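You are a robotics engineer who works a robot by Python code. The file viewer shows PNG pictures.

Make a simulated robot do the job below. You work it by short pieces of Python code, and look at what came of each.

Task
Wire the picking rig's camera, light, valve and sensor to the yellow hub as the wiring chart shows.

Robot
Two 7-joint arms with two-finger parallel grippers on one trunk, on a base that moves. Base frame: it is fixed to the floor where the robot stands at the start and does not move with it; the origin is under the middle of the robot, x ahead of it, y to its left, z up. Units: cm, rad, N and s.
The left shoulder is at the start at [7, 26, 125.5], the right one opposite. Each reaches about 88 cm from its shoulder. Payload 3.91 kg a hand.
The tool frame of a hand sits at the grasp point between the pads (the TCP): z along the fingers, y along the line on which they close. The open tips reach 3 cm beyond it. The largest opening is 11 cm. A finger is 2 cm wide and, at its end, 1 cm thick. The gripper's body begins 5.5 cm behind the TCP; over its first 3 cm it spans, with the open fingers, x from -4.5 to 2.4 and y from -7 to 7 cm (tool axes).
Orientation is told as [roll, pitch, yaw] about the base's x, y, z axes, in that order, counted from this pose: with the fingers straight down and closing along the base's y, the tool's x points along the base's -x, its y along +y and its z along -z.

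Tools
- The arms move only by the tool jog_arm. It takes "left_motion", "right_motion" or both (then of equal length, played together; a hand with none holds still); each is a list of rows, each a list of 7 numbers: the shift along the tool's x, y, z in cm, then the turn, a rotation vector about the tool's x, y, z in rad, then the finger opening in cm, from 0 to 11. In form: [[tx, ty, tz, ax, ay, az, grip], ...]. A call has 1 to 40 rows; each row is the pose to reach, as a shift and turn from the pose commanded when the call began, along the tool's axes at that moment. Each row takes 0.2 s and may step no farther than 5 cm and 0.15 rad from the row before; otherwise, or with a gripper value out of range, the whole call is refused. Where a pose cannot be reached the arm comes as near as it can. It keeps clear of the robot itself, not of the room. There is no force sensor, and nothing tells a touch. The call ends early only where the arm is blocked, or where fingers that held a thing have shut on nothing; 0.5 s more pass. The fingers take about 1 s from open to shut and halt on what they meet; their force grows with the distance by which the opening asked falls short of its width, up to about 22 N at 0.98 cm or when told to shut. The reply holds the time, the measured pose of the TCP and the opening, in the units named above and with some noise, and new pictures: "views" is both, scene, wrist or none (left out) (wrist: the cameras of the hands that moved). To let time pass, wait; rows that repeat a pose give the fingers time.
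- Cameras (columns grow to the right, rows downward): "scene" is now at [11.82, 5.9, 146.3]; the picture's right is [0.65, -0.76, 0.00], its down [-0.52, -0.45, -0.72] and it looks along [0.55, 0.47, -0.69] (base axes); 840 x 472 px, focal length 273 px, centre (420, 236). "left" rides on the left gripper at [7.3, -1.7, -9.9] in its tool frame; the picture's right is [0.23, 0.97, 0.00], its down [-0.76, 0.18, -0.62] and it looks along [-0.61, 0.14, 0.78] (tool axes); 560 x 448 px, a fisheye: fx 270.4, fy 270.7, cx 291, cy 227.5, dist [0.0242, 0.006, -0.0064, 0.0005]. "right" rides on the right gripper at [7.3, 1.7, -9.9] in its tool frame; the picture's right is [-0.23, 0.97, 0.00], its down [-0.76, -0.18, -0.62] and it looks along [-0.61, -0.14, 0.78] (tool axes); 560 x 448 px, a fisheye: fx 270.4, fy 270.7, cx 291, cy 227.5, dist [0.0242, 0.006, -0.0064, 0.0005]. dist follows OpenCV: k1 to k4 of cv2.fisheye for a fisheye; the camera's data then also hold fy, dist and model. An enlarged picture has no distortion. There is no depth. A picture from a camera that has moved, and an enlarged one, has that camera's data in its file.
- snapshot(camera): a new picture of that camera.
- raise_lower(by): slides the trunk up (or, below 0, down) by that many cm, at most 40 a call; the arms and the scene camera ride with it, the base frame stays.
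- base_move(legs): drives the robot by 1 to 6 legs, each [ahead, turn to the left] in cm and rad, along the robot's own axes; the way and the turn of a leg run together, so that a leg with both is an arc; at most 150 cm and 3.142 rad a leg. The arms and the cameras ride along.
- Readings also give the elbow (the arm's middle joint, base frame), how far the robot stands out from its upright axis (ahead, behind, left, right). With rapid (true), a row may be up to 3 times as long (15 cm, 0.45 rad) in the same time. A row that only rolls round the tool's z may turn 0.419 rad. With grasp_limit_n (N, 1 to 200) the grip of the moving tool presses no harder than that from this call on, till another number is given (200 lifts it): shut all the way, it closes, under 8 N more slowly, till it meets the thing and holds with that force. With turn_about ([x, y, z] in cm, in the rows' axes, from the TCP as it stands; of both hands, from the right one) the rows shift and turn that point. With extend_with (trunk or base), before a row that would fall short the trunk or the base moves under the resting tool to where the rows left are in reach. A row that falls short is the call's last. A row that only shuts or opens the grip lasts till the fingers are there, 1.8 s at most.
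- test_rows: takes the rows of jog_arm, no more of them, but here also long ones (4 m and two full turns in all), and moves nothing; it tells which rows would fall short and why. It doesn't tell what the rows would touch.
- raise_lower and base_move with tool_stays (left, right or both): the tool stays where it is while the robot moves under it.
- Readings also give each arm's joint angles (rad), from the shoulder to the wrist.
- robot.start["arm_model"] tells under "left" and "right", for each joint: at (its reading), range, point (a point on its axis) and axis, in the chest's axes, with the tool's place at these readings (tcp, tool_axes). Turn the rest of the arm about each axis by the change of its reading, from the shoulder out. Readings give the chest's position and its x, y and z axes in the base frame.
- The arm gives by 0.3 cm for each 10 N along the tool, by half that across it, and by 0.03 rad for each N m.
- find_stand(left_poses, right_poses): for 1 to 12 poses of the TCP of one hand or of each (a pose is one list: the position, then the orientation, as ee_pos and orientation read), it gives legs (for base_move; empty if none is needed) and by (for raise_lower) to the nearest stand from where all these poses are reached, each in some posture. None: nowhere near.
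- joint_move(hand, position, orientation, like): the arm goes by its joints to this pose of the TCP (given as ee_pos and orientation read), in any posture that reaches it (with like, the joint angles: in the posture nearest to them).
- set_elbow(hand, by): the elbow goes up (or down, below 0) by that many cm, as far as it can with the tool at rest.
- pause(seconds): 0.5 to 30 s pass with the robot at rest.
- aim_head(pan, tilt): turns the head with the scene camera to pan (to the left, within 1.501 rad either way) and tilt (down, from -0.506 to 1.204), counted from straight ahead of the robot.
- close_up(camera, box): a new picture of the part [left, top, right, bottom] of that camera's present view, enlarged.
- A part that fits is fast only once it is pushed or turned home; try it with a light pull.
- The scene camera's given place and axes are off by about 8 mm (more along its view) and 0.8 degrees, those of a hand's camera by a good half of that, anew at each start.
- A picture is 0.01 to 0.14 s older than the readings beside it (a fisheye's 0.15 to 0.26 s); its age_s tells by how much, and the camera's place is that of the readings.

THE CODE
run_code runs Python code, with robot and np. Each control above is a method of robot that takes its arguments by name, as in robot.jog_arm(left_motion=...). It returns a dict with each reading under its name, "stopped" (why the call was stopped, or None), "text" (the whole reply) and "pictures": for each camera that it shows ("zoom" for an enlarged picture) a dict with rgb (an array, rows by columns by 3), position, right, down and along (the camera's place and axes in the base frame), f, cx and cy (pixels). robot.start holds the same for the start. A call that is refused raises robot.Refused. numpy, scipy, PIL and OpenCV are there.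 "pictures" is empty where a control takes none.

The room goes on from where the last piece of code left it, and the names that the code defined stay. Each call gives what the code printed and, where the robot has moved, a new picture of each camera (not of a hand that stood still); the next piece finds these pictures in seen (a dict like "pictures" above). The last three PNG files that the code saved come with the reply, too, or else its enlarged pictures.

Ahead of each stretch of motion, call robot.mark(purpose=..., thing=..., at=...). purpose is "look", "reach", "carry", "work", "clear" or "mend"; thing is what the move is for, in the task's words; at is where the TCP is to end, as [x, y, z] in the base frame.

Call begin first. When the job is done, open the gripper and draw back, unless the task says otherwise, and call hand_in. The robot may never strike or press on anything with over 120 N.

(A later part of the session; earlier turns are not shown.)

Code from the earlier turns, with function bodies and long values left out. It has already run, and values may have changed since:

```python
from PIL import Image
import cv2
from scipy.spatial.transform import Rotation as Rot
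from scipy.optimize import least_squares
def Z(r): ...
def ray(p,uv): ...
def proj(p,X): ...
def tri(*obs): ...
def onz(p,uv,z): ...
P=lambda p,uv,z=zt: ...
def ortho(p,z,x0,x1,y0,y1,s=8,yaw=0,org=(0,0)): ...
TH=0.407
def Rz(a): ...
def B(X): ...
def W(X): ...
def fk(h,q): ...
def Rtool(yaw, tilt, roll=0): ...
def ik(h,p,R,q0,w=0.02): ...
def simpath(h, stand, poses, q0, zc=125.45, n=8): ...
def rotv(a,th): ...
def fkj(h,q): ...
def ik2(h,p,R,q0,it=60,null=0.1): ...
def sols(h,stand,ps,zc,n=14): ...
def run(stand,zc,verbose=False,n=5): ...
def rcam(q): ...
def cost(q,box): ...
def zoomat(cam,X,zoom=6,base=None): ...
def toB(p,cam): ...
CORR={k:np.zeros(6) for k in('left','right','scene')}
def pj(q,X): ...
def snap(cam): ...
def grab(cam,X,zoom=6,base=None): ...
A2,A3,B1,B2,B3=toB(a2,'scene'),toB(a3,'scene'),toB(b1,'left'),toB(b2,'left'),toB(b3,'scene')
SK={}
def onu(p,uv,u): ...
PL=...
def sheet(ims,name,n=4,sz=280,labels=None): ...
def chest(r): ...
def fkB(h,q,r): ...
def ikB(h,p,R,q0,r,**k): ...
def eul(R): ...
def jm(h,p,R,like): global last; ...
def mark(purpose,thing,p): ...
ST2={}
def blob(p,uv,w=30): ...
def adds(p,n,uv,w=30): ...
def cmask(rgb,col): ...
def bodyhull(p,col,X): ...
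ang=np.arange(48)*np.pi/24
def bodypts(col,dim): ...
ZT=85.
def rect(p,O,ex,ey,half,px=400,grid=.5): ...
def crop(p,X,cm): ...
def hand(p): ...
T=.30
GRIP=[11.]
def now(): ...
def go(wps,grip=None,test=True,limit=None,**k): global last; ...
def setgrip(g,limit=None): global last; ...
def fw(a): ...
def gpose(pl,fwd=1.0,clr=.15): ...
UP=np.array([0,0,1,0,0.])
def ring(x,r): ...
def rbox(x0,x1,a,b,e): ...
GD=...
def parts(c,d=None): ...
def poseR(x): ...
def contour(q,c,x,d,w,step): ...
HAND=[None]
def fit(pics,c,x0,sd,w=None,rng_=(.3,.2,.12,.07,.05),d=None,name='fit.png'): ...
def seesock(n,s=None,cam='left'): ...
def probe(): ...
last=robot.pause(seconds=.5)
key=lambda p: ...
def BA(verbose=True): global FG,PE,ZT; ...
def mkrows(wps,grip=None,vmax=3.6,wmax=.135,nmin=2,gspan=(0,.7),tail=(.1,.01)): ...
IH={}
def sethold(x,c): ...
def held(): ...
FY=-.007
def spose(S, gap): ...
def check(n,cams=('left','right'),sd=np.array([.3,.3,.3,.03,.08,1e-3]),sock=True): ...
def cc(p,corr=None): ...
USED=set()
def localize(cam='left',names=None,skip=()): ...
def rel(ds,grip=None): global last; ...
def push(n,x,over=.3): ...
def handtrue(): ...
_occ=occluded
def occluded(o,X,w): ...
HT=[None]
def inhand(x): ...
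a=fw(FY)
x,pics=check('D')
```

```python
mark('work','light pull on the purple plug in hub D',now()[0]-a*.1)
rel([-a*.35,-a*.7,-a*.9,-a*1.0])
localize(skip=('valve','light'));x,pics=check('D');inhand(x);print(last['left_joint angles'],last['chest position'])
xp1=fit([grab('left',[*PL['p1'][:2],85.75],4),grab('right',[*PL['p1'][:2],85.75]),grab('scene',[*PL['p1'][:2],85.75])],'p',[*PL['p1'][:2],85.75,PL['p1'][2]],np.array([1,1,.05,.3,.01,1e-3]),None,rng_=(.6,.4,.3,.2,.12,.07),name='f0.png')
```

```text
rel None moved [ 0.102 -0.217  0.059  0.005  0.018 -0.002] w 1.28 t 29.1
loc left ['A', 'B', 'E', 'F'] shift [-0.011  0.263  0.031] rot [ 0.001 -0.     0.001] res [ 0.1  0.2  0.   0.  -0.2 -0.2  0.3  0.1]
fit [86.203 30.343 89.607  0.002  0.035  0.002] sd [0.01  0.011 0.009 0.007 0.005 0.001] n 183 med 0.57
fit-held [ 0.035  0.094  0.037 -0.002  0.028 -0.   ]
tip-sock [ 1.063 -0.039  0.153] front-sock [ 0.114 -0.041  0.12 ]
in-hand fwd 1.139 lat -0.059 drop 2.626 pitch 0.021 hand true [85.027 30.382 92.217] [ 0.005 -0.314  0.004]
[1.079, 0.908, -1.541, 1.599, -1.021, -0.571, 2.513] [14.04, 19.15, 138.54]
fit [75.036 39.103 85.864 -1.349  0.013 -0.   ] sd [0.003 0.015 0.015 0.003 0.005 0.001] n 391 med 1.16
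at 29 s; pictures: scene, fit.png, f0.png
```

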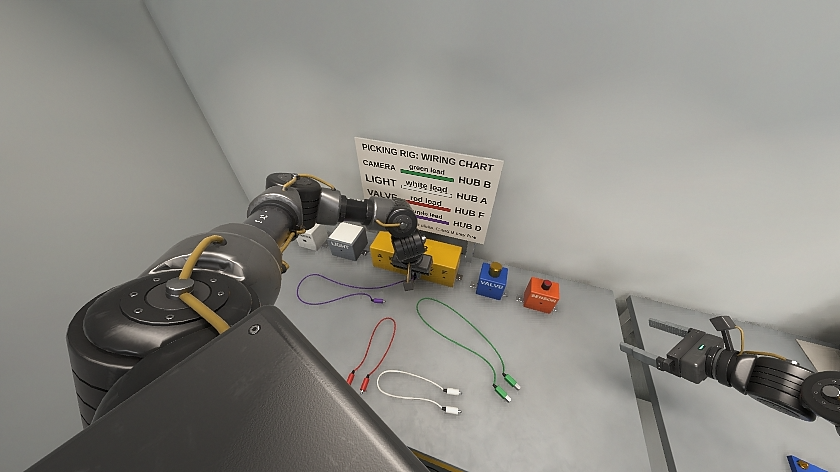

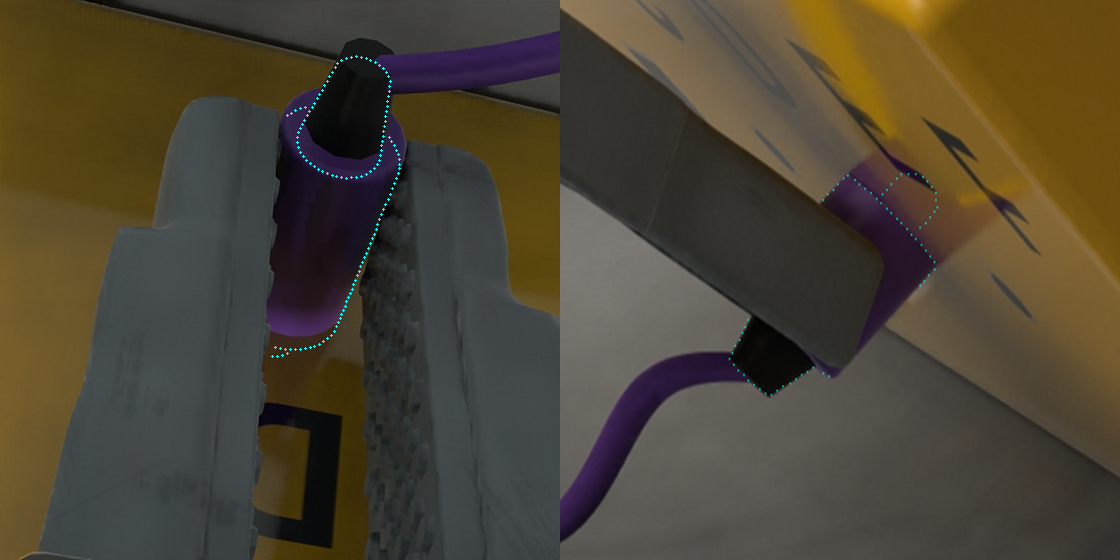

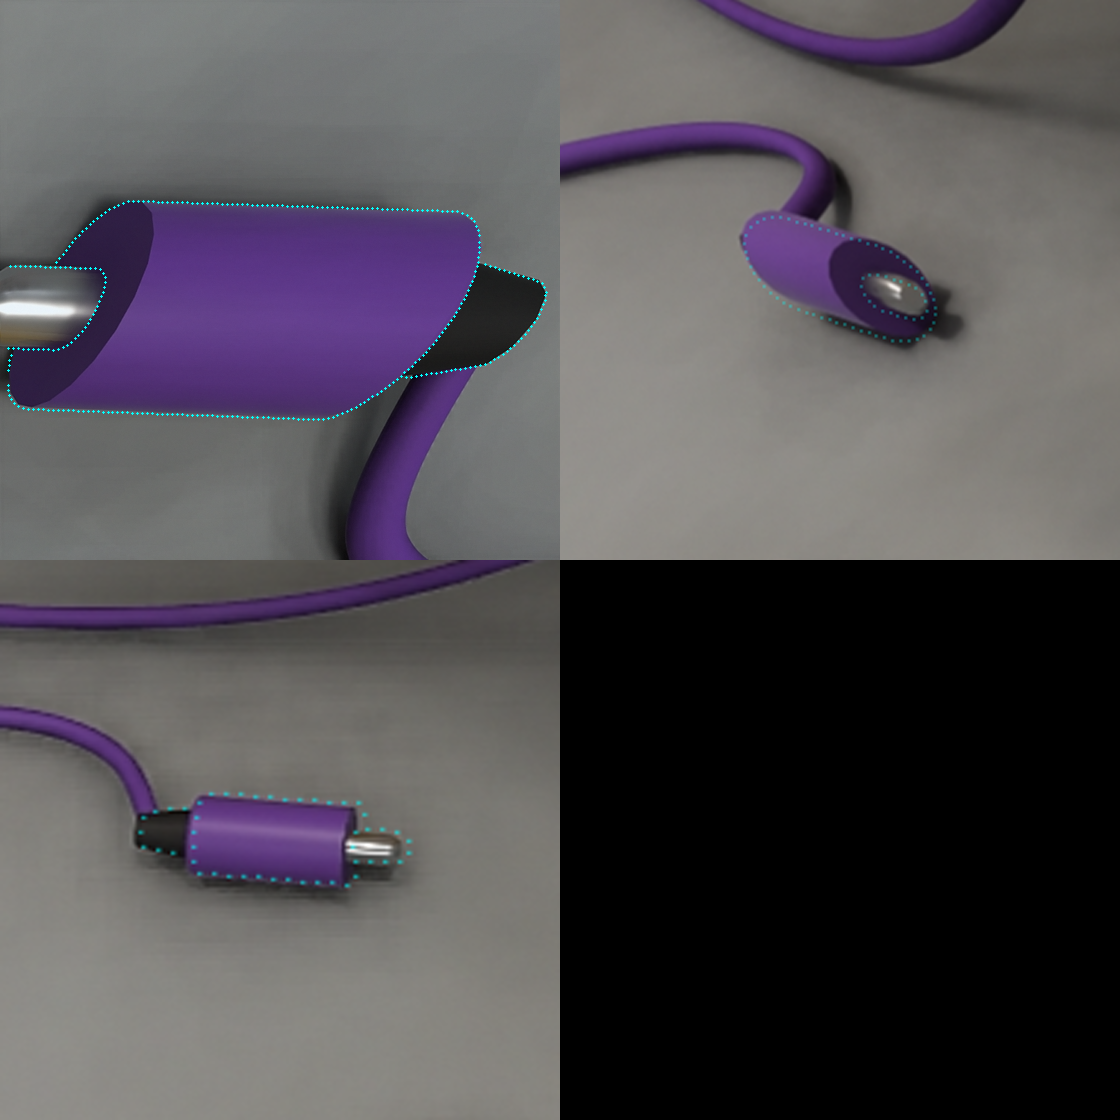

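```python
USED.add('D')
EY=np.array([np.sin(FY),-np.cos(FY),0]);PPC=40
def facepatch(p,O,hw,hh):
    q=cc(p);a_=(np.arange(int(2*hw*PPC))+.5)/PPC-hw;b_=hh-(np.arange(int(2*hh*PPC))+.5)/PPC;A_,B_=np.meshgrid(a_,b_)
    uv=(pj(q,np.array(O)+A_.reshape(-1,1)*EY+B_.reshape(-1,1)*np.array([0,0,1.]))-.5).astype('f4').reshape(*A_.shape,2)
    return cv2.remap(cv2.GaussianBlur(p['rgb'].astype('f4').mean(2),(0,0),.8),uv[...,0],uv[...,1],cv2.INTER_LINEAR,borderMode=cv2.BORDER_REPLICATE)
LM={}
for n in 'ABCDEF': O=SK[n]+[0,0,2.35];LM['t'+n]=(O,facepatch(A2,O,1.25,1.25))
for n,p in(('camera',A3),('light',A3),('valve',ST2[('scene','valve')]),('sensor',ST2[('scene','valve')])):
    for k,dv in enumerate((-2.4,0,2.4)): O=SK[n]+[0,0,2.4]+EY*dv;LM[f't{n}{k}']=(O,facepatch(p,O,1.,1.25))
def localize(cam='left',skip=(),maxd=45):
    s=snap(cam);PE.pop(key(s),None);HAND[0]=handtrue();HT[0]=HAND[0];ob=[];q=cc(s)
    for n in list(SK)+list(LM):
        if n in USED or n in skip: continue
        X=SK[n] if n in SK else LM[n][0];d=X-q['position'];dn=np.linalg.norm(d)
        if cam=='left' and (dn>maxd or d[0]/dn<.4 or d@q['along']/dn<.55): continue
        if cam=='right' and dn>62: continue
        if occluded(q['position'],X+np.array([[0,a,b] for a in(-.9,0,.9) for b in((-.7,0,.7) if n in SK else(-1.1,0,1.1))])*(.65 if n in SK and n not in('B','camera') else 1),last['left_gripper_width']).any(): continue
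        g=grab(cam,X,6,s)
        if g is None: continue
        qq=cc(g);uv=pj(qq,X)[0];sc=qq['f']/(d@qq['along'])
        if n in SK: c_=blob(g,uv,int(sc*(1.3 if n in('B','camera') else .85)))
        else:
            tp=LM[n][1];M=cv2.matchTemplate(facepatch(g,X,tp.shape[1]/2/PPC+(.5 if cam!='right' else 1.5),tp.shape[0]/2/PPC+.75),tp,cv2.TM_CCOEFF_NORMED)
            i,j=np.unravel_index(M.argmax(),M.shape)
            if M.max()<.75 or not(0<i<M.shape[0]-1 and 0<j<M.shape[1]-1): continue
            sub=lambda a,b,c:.5*(a-c)/(a-2*b+c)
            di=i+sub(*M[i-1:i+2,j])-(M.shape[0]-1)/2;dj=j+sub(*M[i,j-1:j+2])-(M.shape[1]-1)/2
            c_=pj(qq,X+EY*dj/PPC-np.array([0,0,di/PPC]))[0]
        if c_ is not None and np.linalg.norm(c_-uv)<.8*sc: ob.append((g,n,c_,sc))
    def f(y): return np.r_[np.concatenate([(pj(cc(g,{cam:CORR[cam]+np.r_[y,0]}),SK[n] if n in SK else LM[n][0])[0]-c_)/((.015 if n in SK else .03)*sc) for g,n,c_,sc in ob]+[[]]),y/[.1,.1,.1,.0012,.0012,.0012]]
    r=least_squares(f,np.zeros(6),loss='soft_l1',f_scale=3);r=least_squares(f,r.x,loss='cauchy',f_scale=3);PE[key(s)]=r.x;HAND[0]=None
    print('loc',cam,' '.join(f'{o[1]}:{e:.1f}' for o,e in zip(ob,np.linalg.norm(r.fun[:-6].reshape(-1,2),axis=1))),'shift',(s['R']@r.x[:3]).round(3),'rot',(s['R']@r.x[3:]).round(4));return [o[:3] for o in ob]
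localize();localize('right');localize('scene');x,pics=check('D');inhand(x)
x0=now()[2]
mark('clear','purple plug in hub D',x0[:3]+[-1,0,2.5]);setgrip(3.2)
G=gpose(PL['p1']);x0=now()[2]
mark('reach','purple lead, second plug',G[:3])
go([x0+[-.7,0,2.4,0,0,0],np.r_[78,36,94.5,-.75,T],G+2.3*UP])
localize()
xp=fit([grab('left',[*PL['p1'][:2],85.75],5)],'p',[*PL['p1'][:2],85.75,PL['p1'][2]],np.array([1,1,.1,.3,.01,1e-3]),3.2,rng_=(.5,.3,.2,.12,.07),name='f0.png')
```

```text
loc left A:1.4 B:0.7 E:0.6 F:0.8 tA:1.0 tB:0.4 tE:0.7 tF:1.0 tlight2:2.0 shift [-0.011  0.219  0.04 ] rot [ 0.002 -0.     0.002]
loc right F:0.4 valve:2.7 sensor:1.6 tF:1.4 tvalve0:0.5 tvalve1:0.9 tvalve2:0.9 tsensor0:0.9 tsensor1:1.1 tsensor2:1.1 shift [-0.111 -0.089 -0.041] rot [-0.001 -0.     0.   ]
loc scene A:0.4 F:0.5 camera:0.4 light:0.7 valve:1.1 sensor:0.2 tA:0.2 tF:0.4 tcamera1:0.6 tcamera2:0.2 tlight0:0.1 tlight1:0.1 tlight2:0.0 tvalve0:0.2 tvalve1:0.4 tvalve2:0.2 tsensor0:0.2 tsensor1:0.2 tsensor2:0.2 shift [ 0.011  0.013 -0.014] rot [-0.  0.  0.]
fit [86.069 30.358 89.499 -0.003  0.045  0.002] sd [0.009 0.01  0.008 0.007 0.005 0.001] n 213 med 0.52
fit-held [-0.099  0.11  -0.071 -0.006  0.038 -0.   ]
tip-sock [ 0.928 -0.034  0.069] front-sock [-0.021 -0.031  0.026]
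in-hand fwd 1.008 lat -0.032 drop 2.743 pitch 0.032 hand true [85.024 30.365 92.228] [ 0.007 -0.314  0.005]
grip 3.17 None [84.666 30.067 92.259  0.004  0.304 -0.   ]
15 rows; stop: None at [74.838 40.427 90.529 -1.359  0.302  0.005] err [ 0.003  0.208 -0.135 -0.006  0.002  0.005] w 3.17 q [ 0.96  1.28 -1.65  1.73 -0.68 -0.1   0.93] el [ 60.  62. 130.] t 33.3
loc left A:0.5 B:0.3 tA:1.7 shift [0.068 0.117 0.051] rot [ 0. -0.  0.]
fit [75.077 39.278 85.692 -1.356  0.006 -0.   ] sd [0.02  0.052 0.057 0.005 0.007 0.001] n 142 med 0.43
at 33 s; pictures: scene, left, fit.png, f0.png
```

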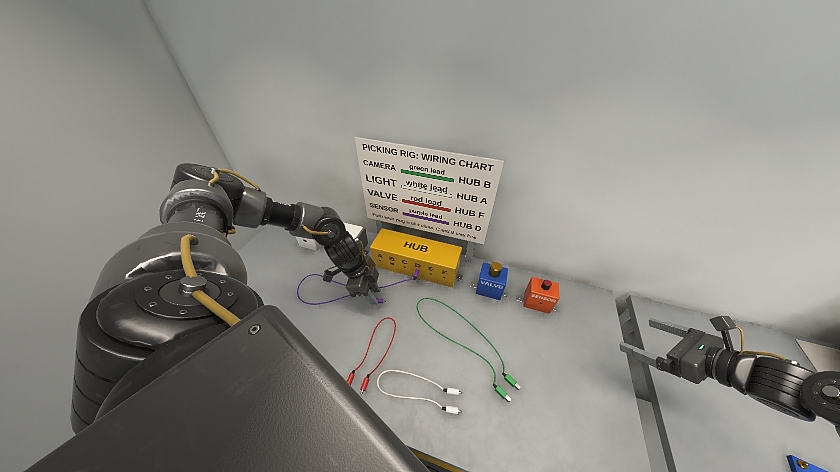

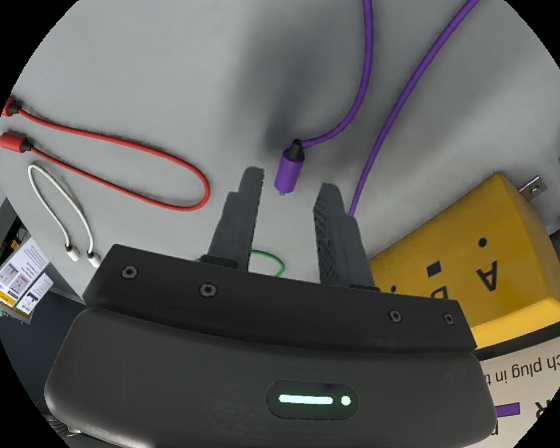

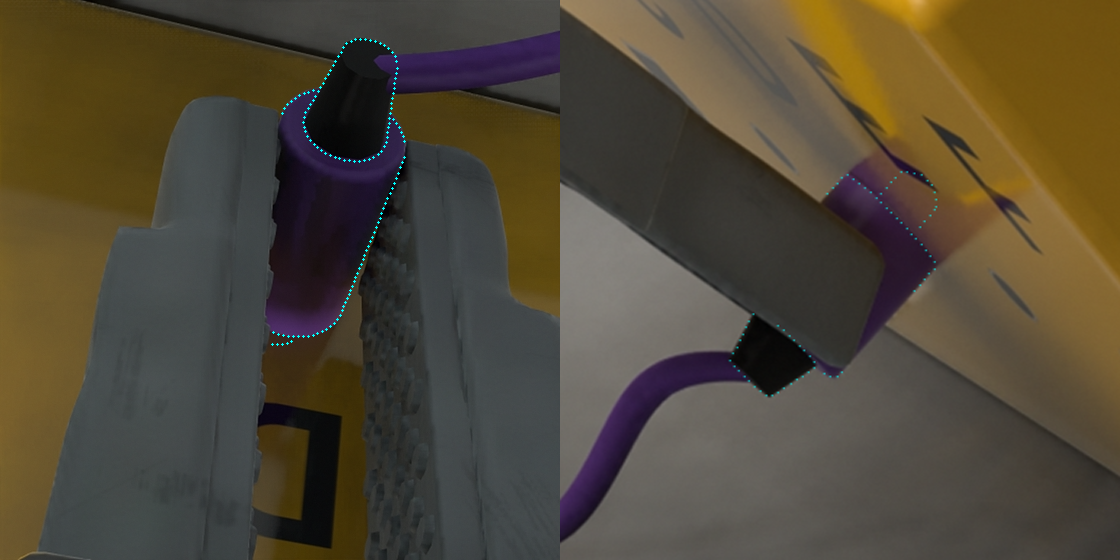

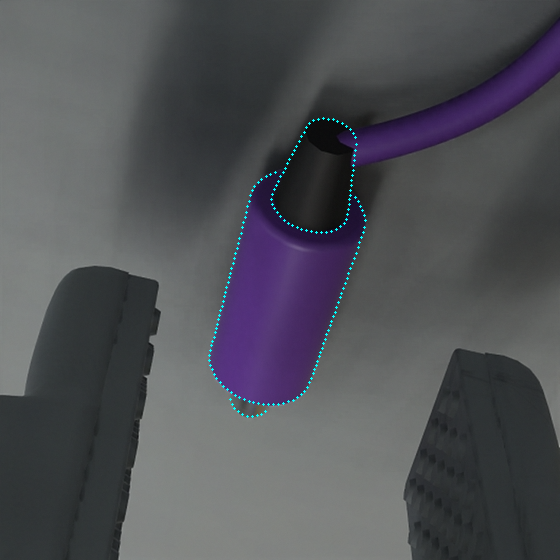

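```python
def now():
    p,R=handtrue();e=eul(R);return p,R,np.r_[p,e[2],-e[1],e[0]]
def pick(xp,c,fwd=1.0,drop=2.62,loc=True,cams=('left',)):
    G=np.r_[xp[:3]-fw(xp[3])*fwd+[0,0,drop],xp[3],T]
    go([G],vmax=1.5,tail=(.1,));setgrip(0)
    if loc: localize()
    x=fit([g for g in(grab(c_,xp[:3],6) for c_ in cams) if g],c,xp,np.array([.3,.3,.1,.1,.03,1e-3]),last['left_gripper_width']);inhand(x);sethold(x,c);return x
x=pick(xp,'p')
```

```text
5 rows; stop: None at [74.839 40.262 88.308 -1.357  0.296 -0.002] err [-0.026  0.007 -0.004 -0.    -0.004 -0.002] w 3.17 q [ 0.97  1.23 -1.73  1.68 -0.62 -0.08  0.92] el [ 61.  61. 129.] t 34.8
grip 1.21 None [74.772 40.176 88.255 -1.356  0.297 -0.003]
loc left A:0.1 shift [-0.005 -0.038  0.022] rot [-0. -0. -0.]
fit [74.964 39.141 85.667 -1.358  0.007 -0.   ] sd [0.032 0.074 0.069 0.008 0.011 0.001] n 69 med 0.42
in-hand fwd 1.024 lat -0.011 drop 2.608 pitch 0.010 hand true [74.766 40.138 88.279] [-0.003 -0.297 -1.356]
in hand [-0.208 -0.011  2.794] [-0.958 -0.001  0.286]
at 36 s; pictures: scene, left, fit.png
```

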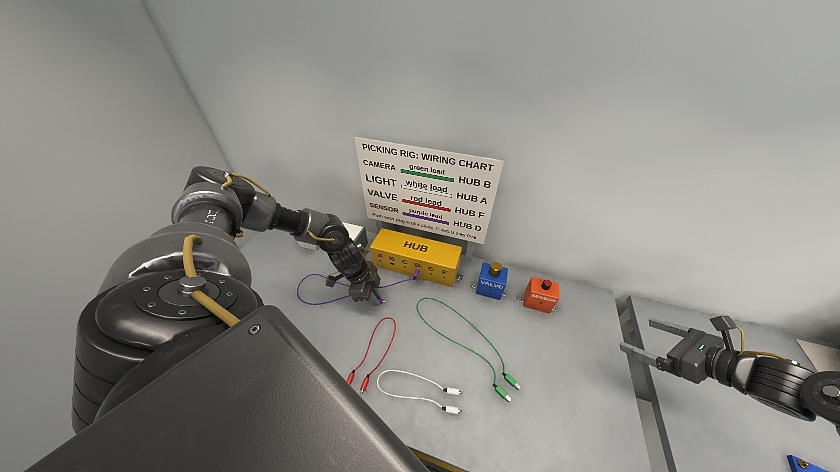

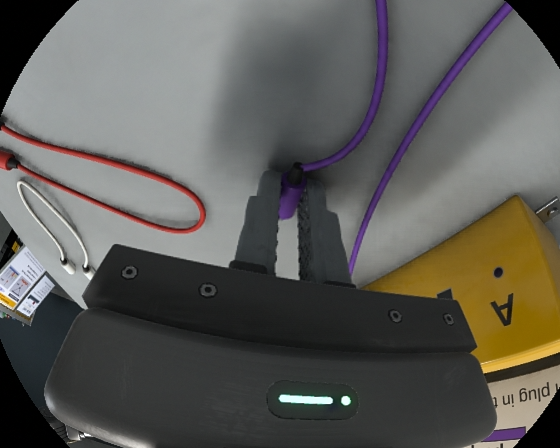

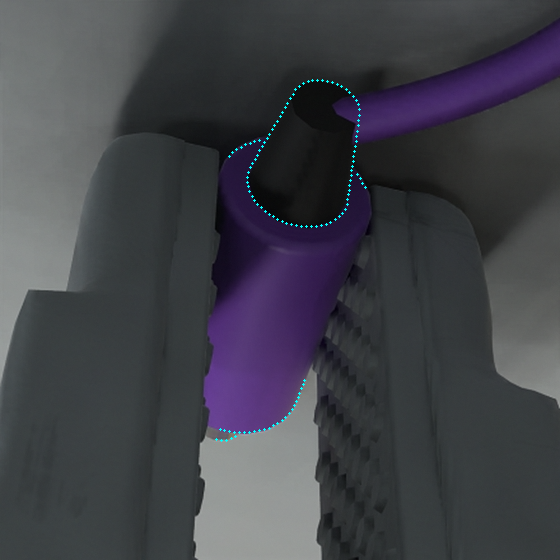

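```python
tg=spose(SK['sensor'],1.6);x0=now()[2]
mark('carry','purple lead, second plug to the sensor',spose(SK['sensor'],0)[:3])
go([x0+[1,-3,4.2,.05,0,0],[79.5,22,93,-.9,T],[80.5,2,92.8,-.25,T],tg+[-1.2,.3,.1,0,0,0],tg])
localize();localize('right');x,pics=check('sensor');inhand(x)
```

```text
19 rows; stop: None at [83.383 -8.51  92.107 -0.005  0.288  0.004] err [ 0.163 -0.088 -0.047  0.    -0.002  0.007] w 1.21 q [ 1.19 -0.21 -1.48  0.36 -1.07 -0.5   2.38] el [ 64.  11. 125.] t 39.6
loc left F:0.6 valve:0.8 shift [ 0.058  0.31  -0.102] rot [-0.001  0.    -0.001]
loc right sensor:0.6 tsensor2:1.5 shift [0.006 0.003 0.001] rot [-0. -0. -0.]
fit [84.354 -8.212 89.365  0.005 -0.037  0.006] sd [0.014 0.016 0.019 0.008 0.008 0.001] n 159 med 1.39
fit-held [-0.081  0.008 -0.018  0.011 -0.035 -0.   ]
tip-sock [-0.515  0.266 -0.256] front-sock [-1.465  0.261 -0.222]
in-hand fwd 0.943 lat -0.004 drop 2.627 pitch -0.024 hand true [83.443 -8.214 92.003] [ 0.004 -0.288 -0.006]
at 40 s; pictures: scene, left, fit.png
```

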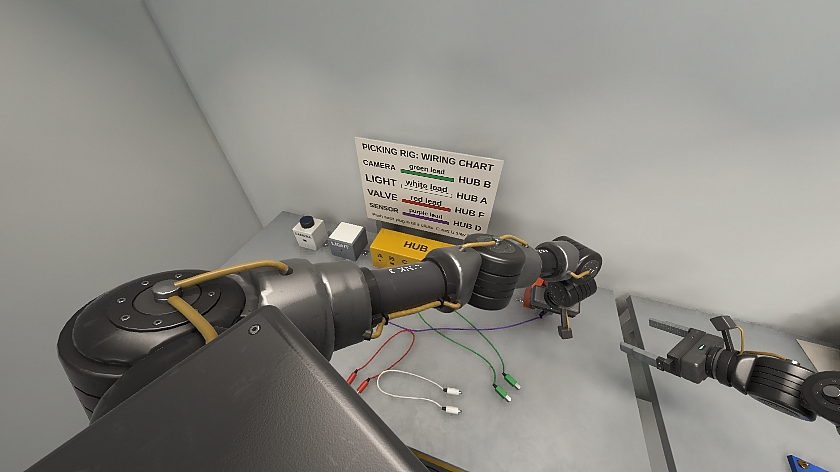

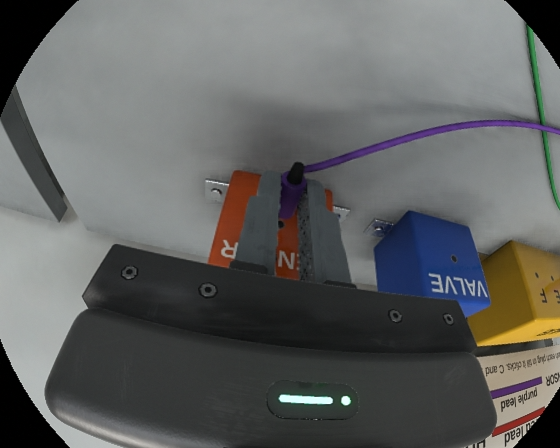

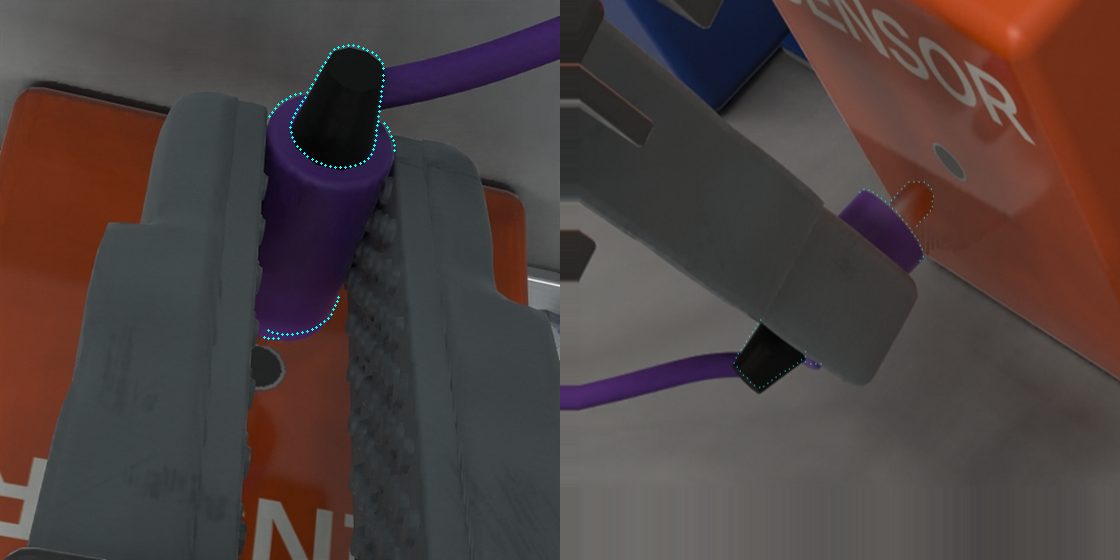

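```python
def sockedge(n,s=None,cam='left',rg=.7):
    g=grab(cam,SK[n],6,s);q=cc(g);im=cv2.GaussianBlur(g['rgb'].astype('f4'),(0,0),.8).min(2)
    if n in('B','camera'):
        t=np.linspace(-1,1,15);pts=np.vstack([np.c_[t*.6,np.full(15,k*.45)] for k in(-1,1)]+[np.c_[np.full(15,k*.655),t*.4] for k in(-1,1)]);nr=np.repeat([[0,-1],[0,1],[-1,0],[1,0]],15,0)
    else: nr=np.c_[np.cos(ang),np.sin(ang)];pts=nr*.345
    ds=np.arange(-rg,rg+.001,.01);C=np.stack(np.meshgrid(ds,ds),-1).reshape(-1,2)
    def smp(o):
        A_=(C[:,None]+(pts+nr*o)[None]).reshape(-1,2);uv=(pj(q,SK[n]+A_[:,:1]*EY+A_[:,1:]*[0,0,1])-.5).astype('f4').reshape(len(C),-1,2)
        return cv2.remap(im,uv[...,0],uv[...,1],cv2.INTER_LINEAR)
    i_,r_,o_=smp(-.035),smp(.028),smp(.09)
    sc=np.clip(np.minimum(r_-i_,r_-o_ if n!='camera' else 99),0,45).mean(1);k=sc.argmax();w=np.maximum(0,sc-.93*sc[k])*(np.linalg.norm(C-C[k],axis=1)<.1);c_=(C*w[:,None]).sum(0)/w.sum()
    X=SK[n]+c_[0]*EY+[0,0,c_[1]];print('sock',n,'offset',c_.round(3),'score',sc[k].round(1))
    return g,n,pj(q,X)[0],q['f']/((X-q['position'])@q['along'])
_loc=localize
def locate(n,cam='left',**k):
    ob=_loc(cam,skip=(n,),**k);s=snap(cam);o=sockedge(n,s,cam)
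    def f(y):
        co={cam:CORR[cam]+np.r_[y,0]};out=[(pj(cc(o[0],co),SK[n])[0]-o[2])/(.012*o[3])]
        for g,m,c_ in ob:
            X=SK[m] if m in SK else LM[m][0];q=cc(g,co);sc=q['f']/((X-q['position'])@q['along'])
            out.append((pj(q,X)[0]-c_)/(((.015 if m in SK else .03)+.0015*np.linalg.norm(X-SK[n]))*sc))
        return np.r_[np.concatenate(out),y/[.15,.15,.15,.002,.002,.002]]
    r=least_squares(f,np.zeros(6),loss='soft_l1',f_scale=3);PE[key(s)]=r.x;HAND[0]=None
    print('locate res',np.linalg.norm(r.fun[:-6].reshape(-1,2),axis=1).round(1),'shift',(s['R']@r.x[:3]).round(3),'rot',(s['R']@r.x[3:]).round(4))
_check=check
def check(n,**k):
    x,pics=_check(n,**k);im=np.array(Image.open('fit.png'));q=cc(pics[0]);k_=560/max(pics[0]['rgb'].shape[:2])
    pts=np.array([[-.655,-.45],[.655,-.45],[.655,.45],[-.655,.45]]) if n in('B','camera') else np.c_[np.cos(ang),np.sin(ang)]*.345
    cv2.polylines(im,[(pj(q,SK[n]+pts[:,:1]*EY+pts[:,1:]*[0,0,1])*k_).astype('i4')],True,(255,0,0),1);Image.fromarray(im).save('fit.png');inhand(x);return x,pics
locate('sensor');x,pics=check('sensor')
```

```text
loc left F:0.6 valve:0.9 shift [ 0.061  0.313 -0.105] rot [-0.001  0.    -0.001]
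sock sensor offset [-0.233 -0.02 ] score 17.2
locate res [0.2 1.4 1.9] shift [-0.091  0.067  0.025] rot [-0.001  0.    -0.001]
fit [84.224 -8.471 89.562 -0.006 -0.012  0.006] sd [0.011 0.014 0.016 0.008 0.007 0.001] n 159 med 0.43
fit-held [-0.061 -0.005  0.053 -0.    -0.01  -0.   ]
tip-sock [-0.643 -0.019 -0.003] front-sock [-1.593 -0.013  0.009]
in-hand fwd 0.963 lat -0.016 drop 2.556 pitch -0.000 hand true [83.293 -8.459 92.129] [ 0.003 -0.288 -0.005]
at 40 s; pictures: fit.png
```

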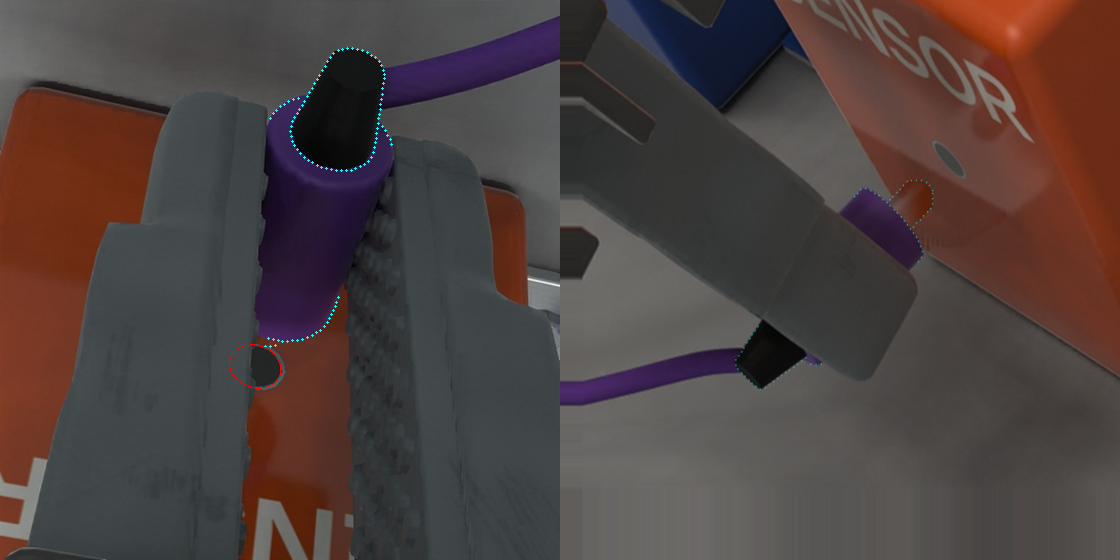

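```python
q=np.array(last['left_joint angles']);p,R,pts=fkB('left',q,last);print(p,pts[1],pts[5],np.linalg.norm(pts[5]-pts[1]),last['chest position'],last['trunk travel left (down, up)'])
for d in(1,1.6,2.4,3): print(d,ikB('left',p+a*d,R,q,last,null=0)[:2])
p0,Rc,x0=now()
print(robot.test_rows(left_motion=[[*map(float,Rc.T@(a*d)),0,0,0,0] for d in(.5,1,1.5,2,2.4,2.8)])['text'])
```

```text
[83.274 -8.452 92.191] [ 36.622  33.52  138.459] [ 77.88   -8.515 110.409] 65.2382830380136 [13.88, 19.16, 138.45] [-89.5, 4.5]
1 (array([ 1.194, -0.285, -1.41 ,  0.136, -0.993, -0.486,  2.203]), np.float64(5.6550994467735965e-14))
1.6 (array([ 1.182, -0.281, -1.232,  0.097, -0.919, -0.608,  2.038]), np.float64(2.602569609867926e-14))
2.4 (array([ 1.165, -0.264, -1.055,  0.098, -0.822, -0.733,  1.868]), np.float64(3.64434150208352e-14))
3 (array([ 1.152, -0.254, -0.946,  0.106, -0.745, -0.807,  1.749]), np.float64(4.01010045803491e-14))
every row is in reach
at 40 s; pictures: scene
```

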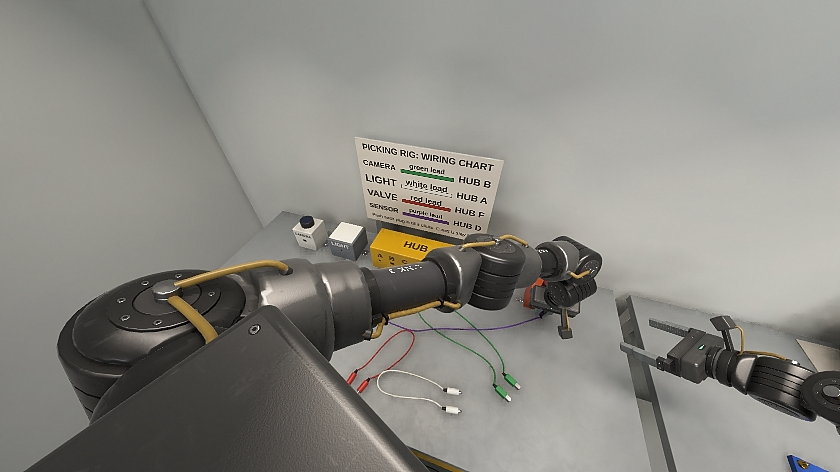

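```python
AllP=[('p2',(78,42.5,88.4,-1.42,T)),('sensor',(85.7,-8.5,92.1,0,T)),('r1',(52.7,32.7,88.4,-3.1,T)),('F',(85.7,21.4,92,0,T)),('r2',(52.5,36.8,88.4,-3.1,T)),('valve',(85.7,6.6,92,0,T)),('g2',(64,-1,88.4,-2.1,T)),('cam',(86.2,73.6,92,0,T)),('g1',(61,1,88.4,-2.1,T)),('B',(86,39.4,92,0,T)),('w2',(57,12,88.4,-1.43,T)),('light',(86,58.7,92,0,T)),('w1',(53,11,88.4,-1.43,T)),('A',(86,44,92,0,T))]
bb=B([14,19.16,0])
for zc in(134.5,132.5): print(zc,run((bb[0],bb[1],.02-TH),zc,True,8))
```

```text
p2      [ 1.24  1.26 -1.94  1.63 -0.67  0.06  0.87] [ 62.  61. 129.] 0.0
sensor  [ 1.27 -0.23 -1.55  0.3  -1.11 -0.4   2.4 ] [ 64.  10. 124.] 0.0
r1      [ 1.17  0.97 -2.06  2.26 -1.02 -0.37  0.01] [ 68.  53. 124.] 0.0
F       [ 1.33  0.7  -1.78  1.57 -1.09 -0.46  2.78] [ 73.  43. 127.] 0.0
r2      [ 1.14  1.11 -2.03  2.26 -1.01 -0.37 -0.14] [ 65.  57. 125.] 0.0
valve   [ 1.3   0.32 -1.67  1.23 -1.21 -0.47  2.82] [ 73.  29. 124.] 0.0
g2      [ 1.32  0.26 -1.97  1.63 -0.84 -0.15  1.16] [ 73.  26. 124.] 0.0
cam     [ 1.18  1.35 -1.97  0.86 -0.56  0.37  1.75] [ 60.  63. 129.] 0.0
g1      [ 1.29  0.3  -1.94  1.76 -0.87 -0.26  1.21] [ 73.  28. 123.] 0.0
B       [ 1.31  1.11 -1.82  1.64 -0.89 -0.38  2.42] [ 66.  57. 129.] 0.0
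w2      [ 1.18  0.54 -1.98  2.18 -0.89 -0.75  1.9 ] [ 72.  38. 120.] 0.0
light   [ 1.24  1.38 -1.84  1.38 -0.7  -0.08  1.98] [ 59.  64. 130.] 0.0
w1      [ 1.17  0.42 -2.04  2.23 -0.95 -0.85  2.09] [ 72.  33. 119.] 0.0
A       [ 1.29  1.19 -1.82  1.61 -0.84 -0.33  2.31] [ 64.  59. 129.] 0.0
134.5 (np.float64(0.17), np.float64(0.0), np.float64(1.48))
p2      [ 1.29  1.29 -1.93  1.67 -0.72  0.06  0.88] [ 62.  62. 128.] 0.0
sensor  [ 1.32 -0.19 -1.59  0.43 -1.18 -0.37  2.52] [ 66.  11. 123.] 0.0
r1      [ 1.24  0.98 -2.08  2.32 -1.04 -0.35  0.06] [ 68.  53. 124.] 0.0
F       [ 1.41  0.7  -1.85  1.61 -1.1  -0.42  2.84] [ 73.  43. 127.] 0.0
r2      [ 1.2   1.13 -2.05  2.32 -1.04 -0.35 -0.09] [ 65.  58. 124.] 0.0
valve   [ 1.37  0.33 -1.74  1.28 -1.22 -0.41  2.89] [ 74.  29. 125.] 0.0
g2      [ 1.37  0.26 -1.97  1.68 -0.85 -0.14  1.21] [ 73.  26. 124.] 0.0
cam     [ 1.26  1.39 -1.97  0.9  -0.64  0.34  1.71] [ 59.  64. 128.] 0.0
g1      [ 1.34  0.3  -1.96  1.81 -0.87 -0.24  1.27] [ 73.  28. 123.] 0.0
B       [ 1.41  1.12 -1.9   1.68 -0.92 -0.36  2.46] [ 66.  57. 128.] 0.0
w2      [ 1.25  0.52 -2.01  2.23 -0.92 -0.74  2.  ] [ 73.  37. 121.] 0.0
light   [ 1.32  1.4  -1.86  1.42 -0.76 -0.09  1.98] [ 59.  64. 129.] 0.0
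w1      [ 1.25  0.38 -2.08  2.29 -0.98 -0.83  2.21] [ 72.  32. 120.] 0.0
A       [ 1.38  1.21 -1.87  1.65 -0.88 -0.32  2.34] [ 64.  59. 129.] 0.0
132.5 (np.float64(0.11), np.float64(0.0), np.float64(1.51))
at 40 s; pictures: none, as the robot has not moved
```

```python
sethold(x,'p')
mark('carry','purple lead, second plug to the sensor',spose(SK['sensor'],0)[:3])
last=robot.raise_lower(by=-7,tool_stays='both');print(last['stopped'],last['left_joint angles'],last['chest position'],now()[2])
locate('sensor');localize('right');x,pics=check('sensor')
```

```text
in hand [-0.165 -0.016  2.726] [-0.955 -0.001  0.296]
None [1.292, -0.113, -1.449, 0.642, -1.283, -0.543, 2.613] [13.98, 19.19, 131.67] [83.408 -8.584 92.223 -0.007  0.29   0.002]
loc left valve:0.6 tF:0.9 shift [-0.097 -0.088  0.131] rot [ 0.    -0.     0.001]
sock sensor offset [ 0.144 -0.045] score 13.9
locate res [0.3 1.1 1.1] shift [0.034 0.061 0.076] rot [ 0.    -0.     0.002]
loc right sensor:0.7 tsensor2:1.7 shift [-0.009 -0.022 -0.035] rot [-0.  0. -0.]
fit [84.469 -8.507 89.666 -0.009 -0.004  0.005] sd [0.012 0.015 0.017 0.008 0.008 0.001] n 154 med 0.47
fit-held [ 0.089  0.012 -0.073 -0.003  0.006  0.   ]
tip-sock [-0.399 -0.061  0.121] front-sock [-1.349 -0.053  0.125]
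in-hand fwd 1.052 lat -0.004 drop 2.628 pitch 0.006 hand true [83.442 -8.504 92.304] [ 0.002 -0.29  -0.005]
at 41 s; pictures: scene, fit.png
```

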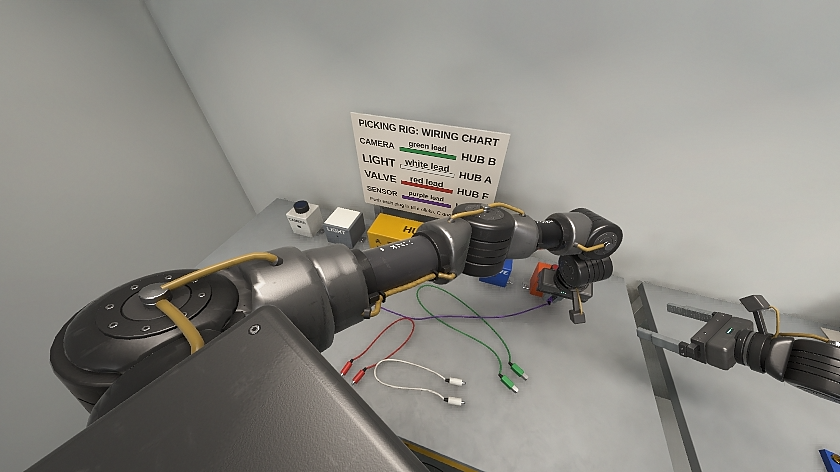

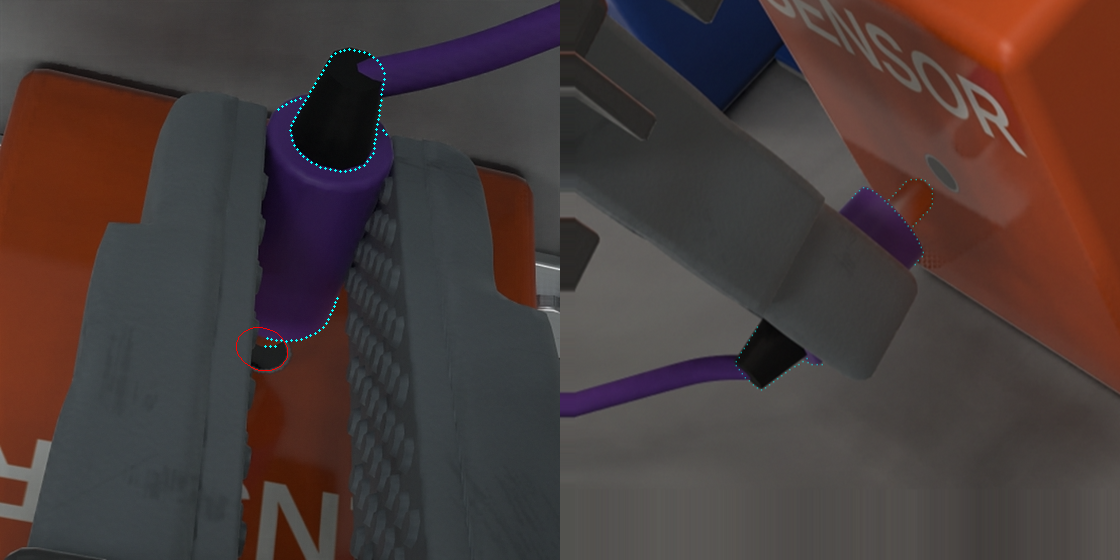

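```python
def push(n,x,over=.7):
    d=GD[IH['c']];ax=poseR(x)[:,0];e=SK[n]-(x[:3]+ax*(d[0]/2+d[6]));a=fw(FY);lat=e-a*(e@a);D=e@a+d[6]+over
    mark('work',f'push the plug home in {n}',now()[0]+a*(D-over))
    return rel([a*D*s_+lat*min(1,(i+1)/2) for i,s_ in enumerate([.03,.09,.19,.32,.47,.62,.77,.9,.97,1.])])
sethold(x,'p');push('sensor',x)
USED.add('sensor');localize();localize('right');x,pics=check('sensor')
```

```text
in hand [-0.229 -0.004  2.821] [-0.957 -0.004  0.29 ]
rel None moved [ 1.41   0.129 -0.128 -0.002 -0.007  0.002] w 1.21 t 43.5
loc left valve:1.9 tvalve0:1.1 tvalve1:1.0 tvalve2:1.0 shift [-0.065 -0.077  0.005] rot [-0. -0.  0.]
loc right tsensor2:0.1 shift [ 0.002 -0.029 -0.032] rot [-0.  0. -0.]
fit [85.743 -8.466 89.597 -0.013 -0.     0.006] sd [0.013 0.014 0.018 0.008 0.009 0.001] n 147 med 0.96
fit-held [-0.055 -0.011  0.061 -0.003  0.01  -0.   ]
tip-sock [ 0.875 -0.032  0.061] front-sock [-0.075 -0.019  0.062]
in-hand fwd 0.996 lat -0.016 drop 2.568 pitch 0.016 hand true [84.788 -8.454 92.181] [ 0.003 -0.284 -0.007]
at 44 s; pictures: scene, left, fit.png
```

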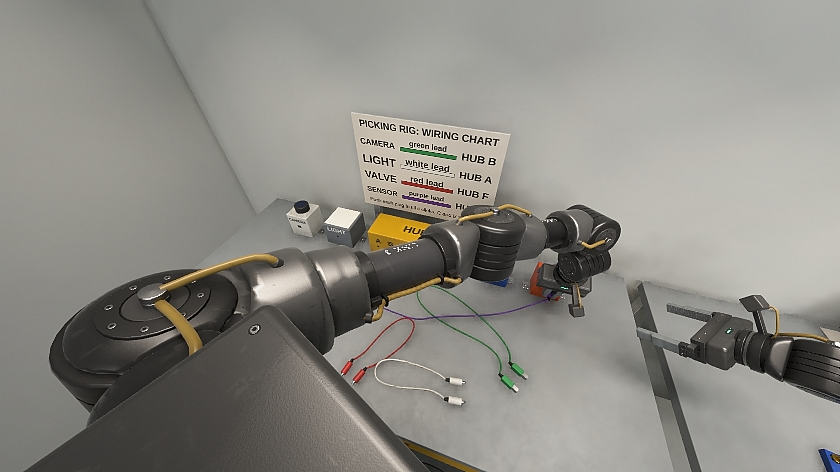

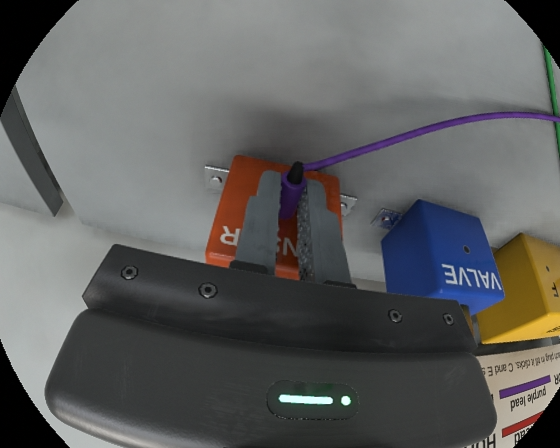

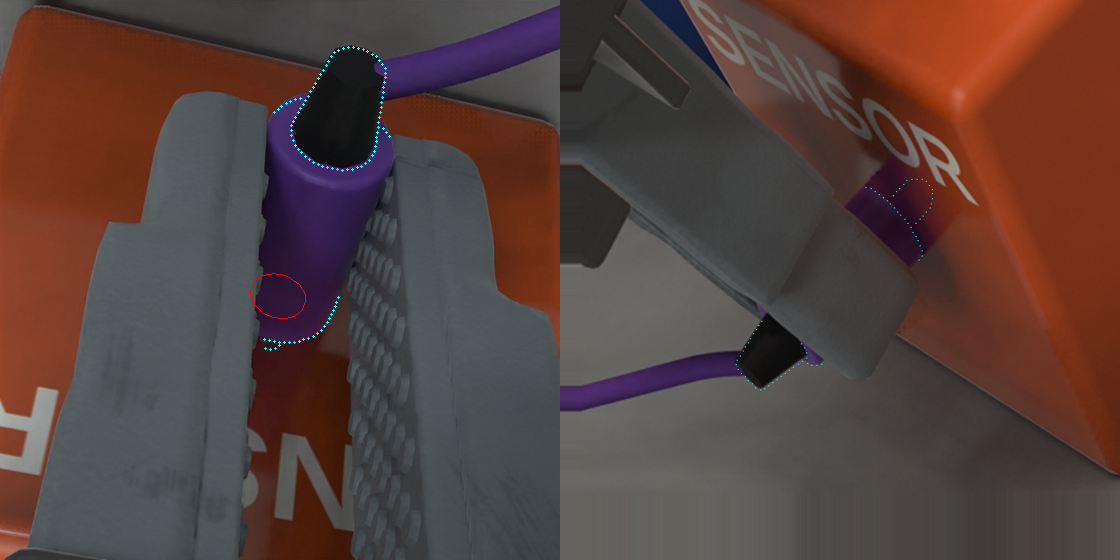

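```python
def pull(n,d=1.0,cams=('left','right')):
    mark('work',f'light pull on the plug in {n}',now()[0]-a*.1)
    rel([-a*d*.35,-a*d*.7,-a*d*.92,-a*d]);localize()
    for c_ in cams[1:]: localize(c_)
    return check(n,cams=cams)
x,pics=pull('sensor')
sv=grab('scene',[66,15,85],3)
Image.fromarray(sv['rgb']).save('a.png')
```

```text
rel None moved [ 0.04  -0.029 -0.133  0.002  0.017 -0.003] w 1.21 t 44.4
loc left valve:1.2 tvalve0:1.1 tvalve1:0.8 tvalve2:0.6 shift [-0.074 -0.007  0.123] rot [ 0. -0.  0.]
loc right tsensor2:0.2 shift [-0.035  0.063  0.053] rot [0. 0. 0.]
fit [85.782 -8.504 89.587 -0.013  0.017  0.003] sd [0.013 0.015 0.017 0.008 0.009 0.001] n 148 med 0.94
fit-held [-0.029 -0.008  0.04  -0.004  0.011 -0.   ]
tip-sock [ 0.914 -0.068  0.092] front-sock [-0.036 -0.055  0.075]
in-hand fwd 1.023 lat -0.012 drop 2.588 pitch 0.016 hand true [84.756 -8.487 92.174] [ 0.    -0.301 -0.005]
at 44 s; pictures: scene, fit.png, a.png
```

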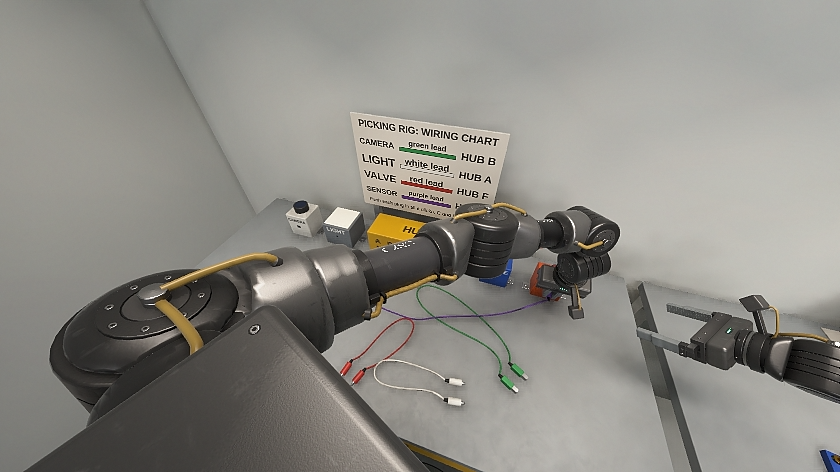

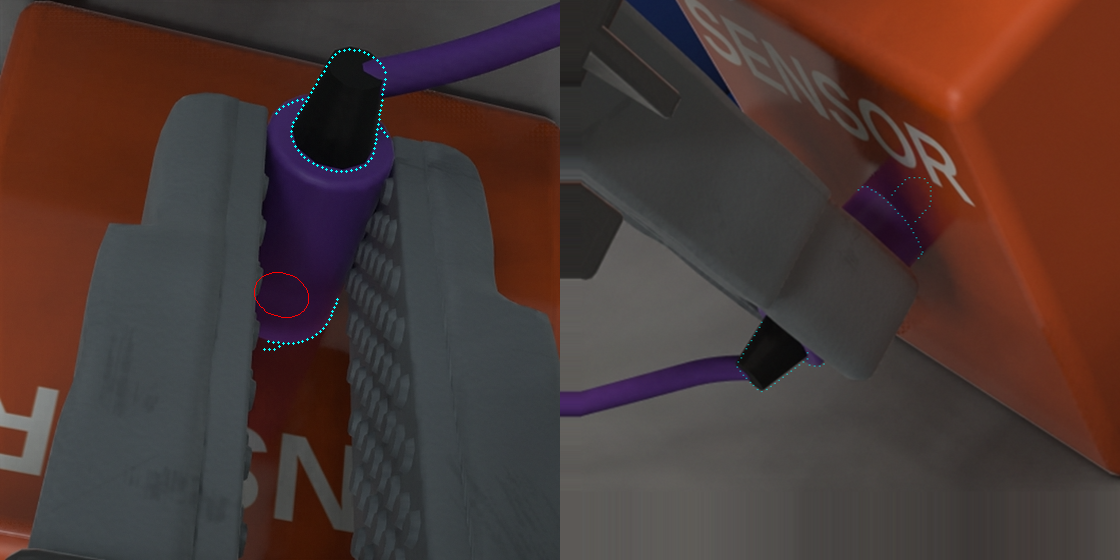

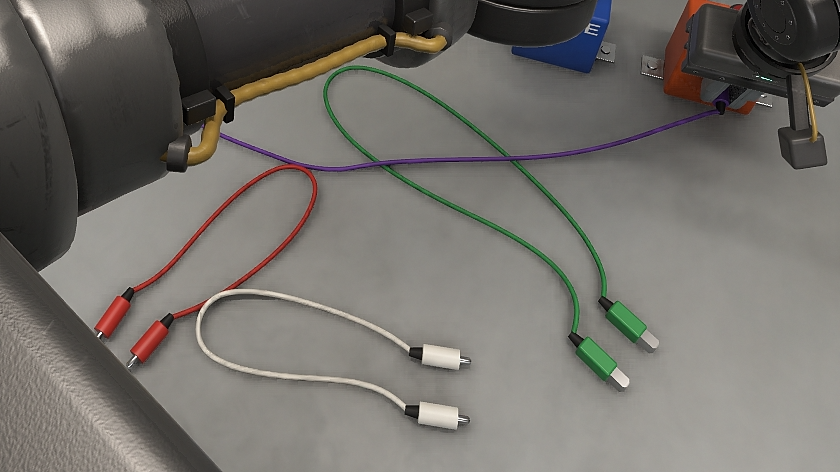

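```python
def release(n,w=3.2):
    x0=now()[2];mark('clear',f'plug in {n}',x0[:3]+[-1,0,2.5]);setgrip(w);return now()[2]
def lf(a_): return np.array([-np.sin(a_),np.cos(a_),0])
localize('scene')
Xg=np.r_[PL['g1'][:2],ZT+.78]
xg=fit([grab('scene',Xg),grab('right',Xg)],'g',[*Xg,PL['g1'][2]],np.array([1,1,.05,.3,.01,1e-2]),None,rng_=(.5,.3,.2,.12),name='f0.png')
x0=release('sensor',3.6)
H=np.r_[xg[:3]*[1,1,0]+lf(xg[3])*(1.1-1.8)+[0,0,ZT+3+3.2],xg[3],0]
mark('reach','green lead, first plug',H[:3]-[0,0,2])
go([x0+[-.9,0,2.4,0,0,0],np.r_[74,-5,95.5,-.9,.2],H])
xg=fit([grab('left',xg[:3],4.5),grab('right',xg[:3]),grab('scene',xg[:3])],'g',xg,np.array([1,1,.1,.3,.01,1e-2]),3.6,rng_=(.5,.3,.2,.12,.07))
```

```text
loc scene A:31.0 B:1.8 C:2.5 E:32.9 F:1.4 camera:0.3 light:1.6 valve:0.6 tA:1.1 tcamera0:0.5 tcamera1:0.3 tcamera2:0.2 tlight0:0.4 tlight1:0.5 tlight2:0.5 tvalve2:1.0 shift [ 0.055  0.072 -0.048] rot [-0.001 -0.    -0.   ]
fit [60.356 -0.085 85.824 -2.105 -0.002  0.001] sd [0.007 0.011 0.009 0.005 0.005 0.009] n 346 med 0.99
grip 3.64 None [84.458 -8.497 91.924 -0.003  0.291 -0.003]
21 rows; stop: None at [59.783  0.426 91.435 -2.105 -0.001 -0.005] err [ 0.03   0.155  0.188 -0.001 -0.001 -0.005] w 3.64 q [ 1.45  0.06 -1.93  1.82 -1.24 -0.2   1.59] el [ 71.  19. 126.] t 49.8
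fit [60.425 -0.126 85.895 -2.096  0.001  0.006] sd [0.005 0.009 0.008 0.004 0.005 0.008] n 321 med 0.78
at 50 s; pictures: scene, left, f0.png, fit.png
```

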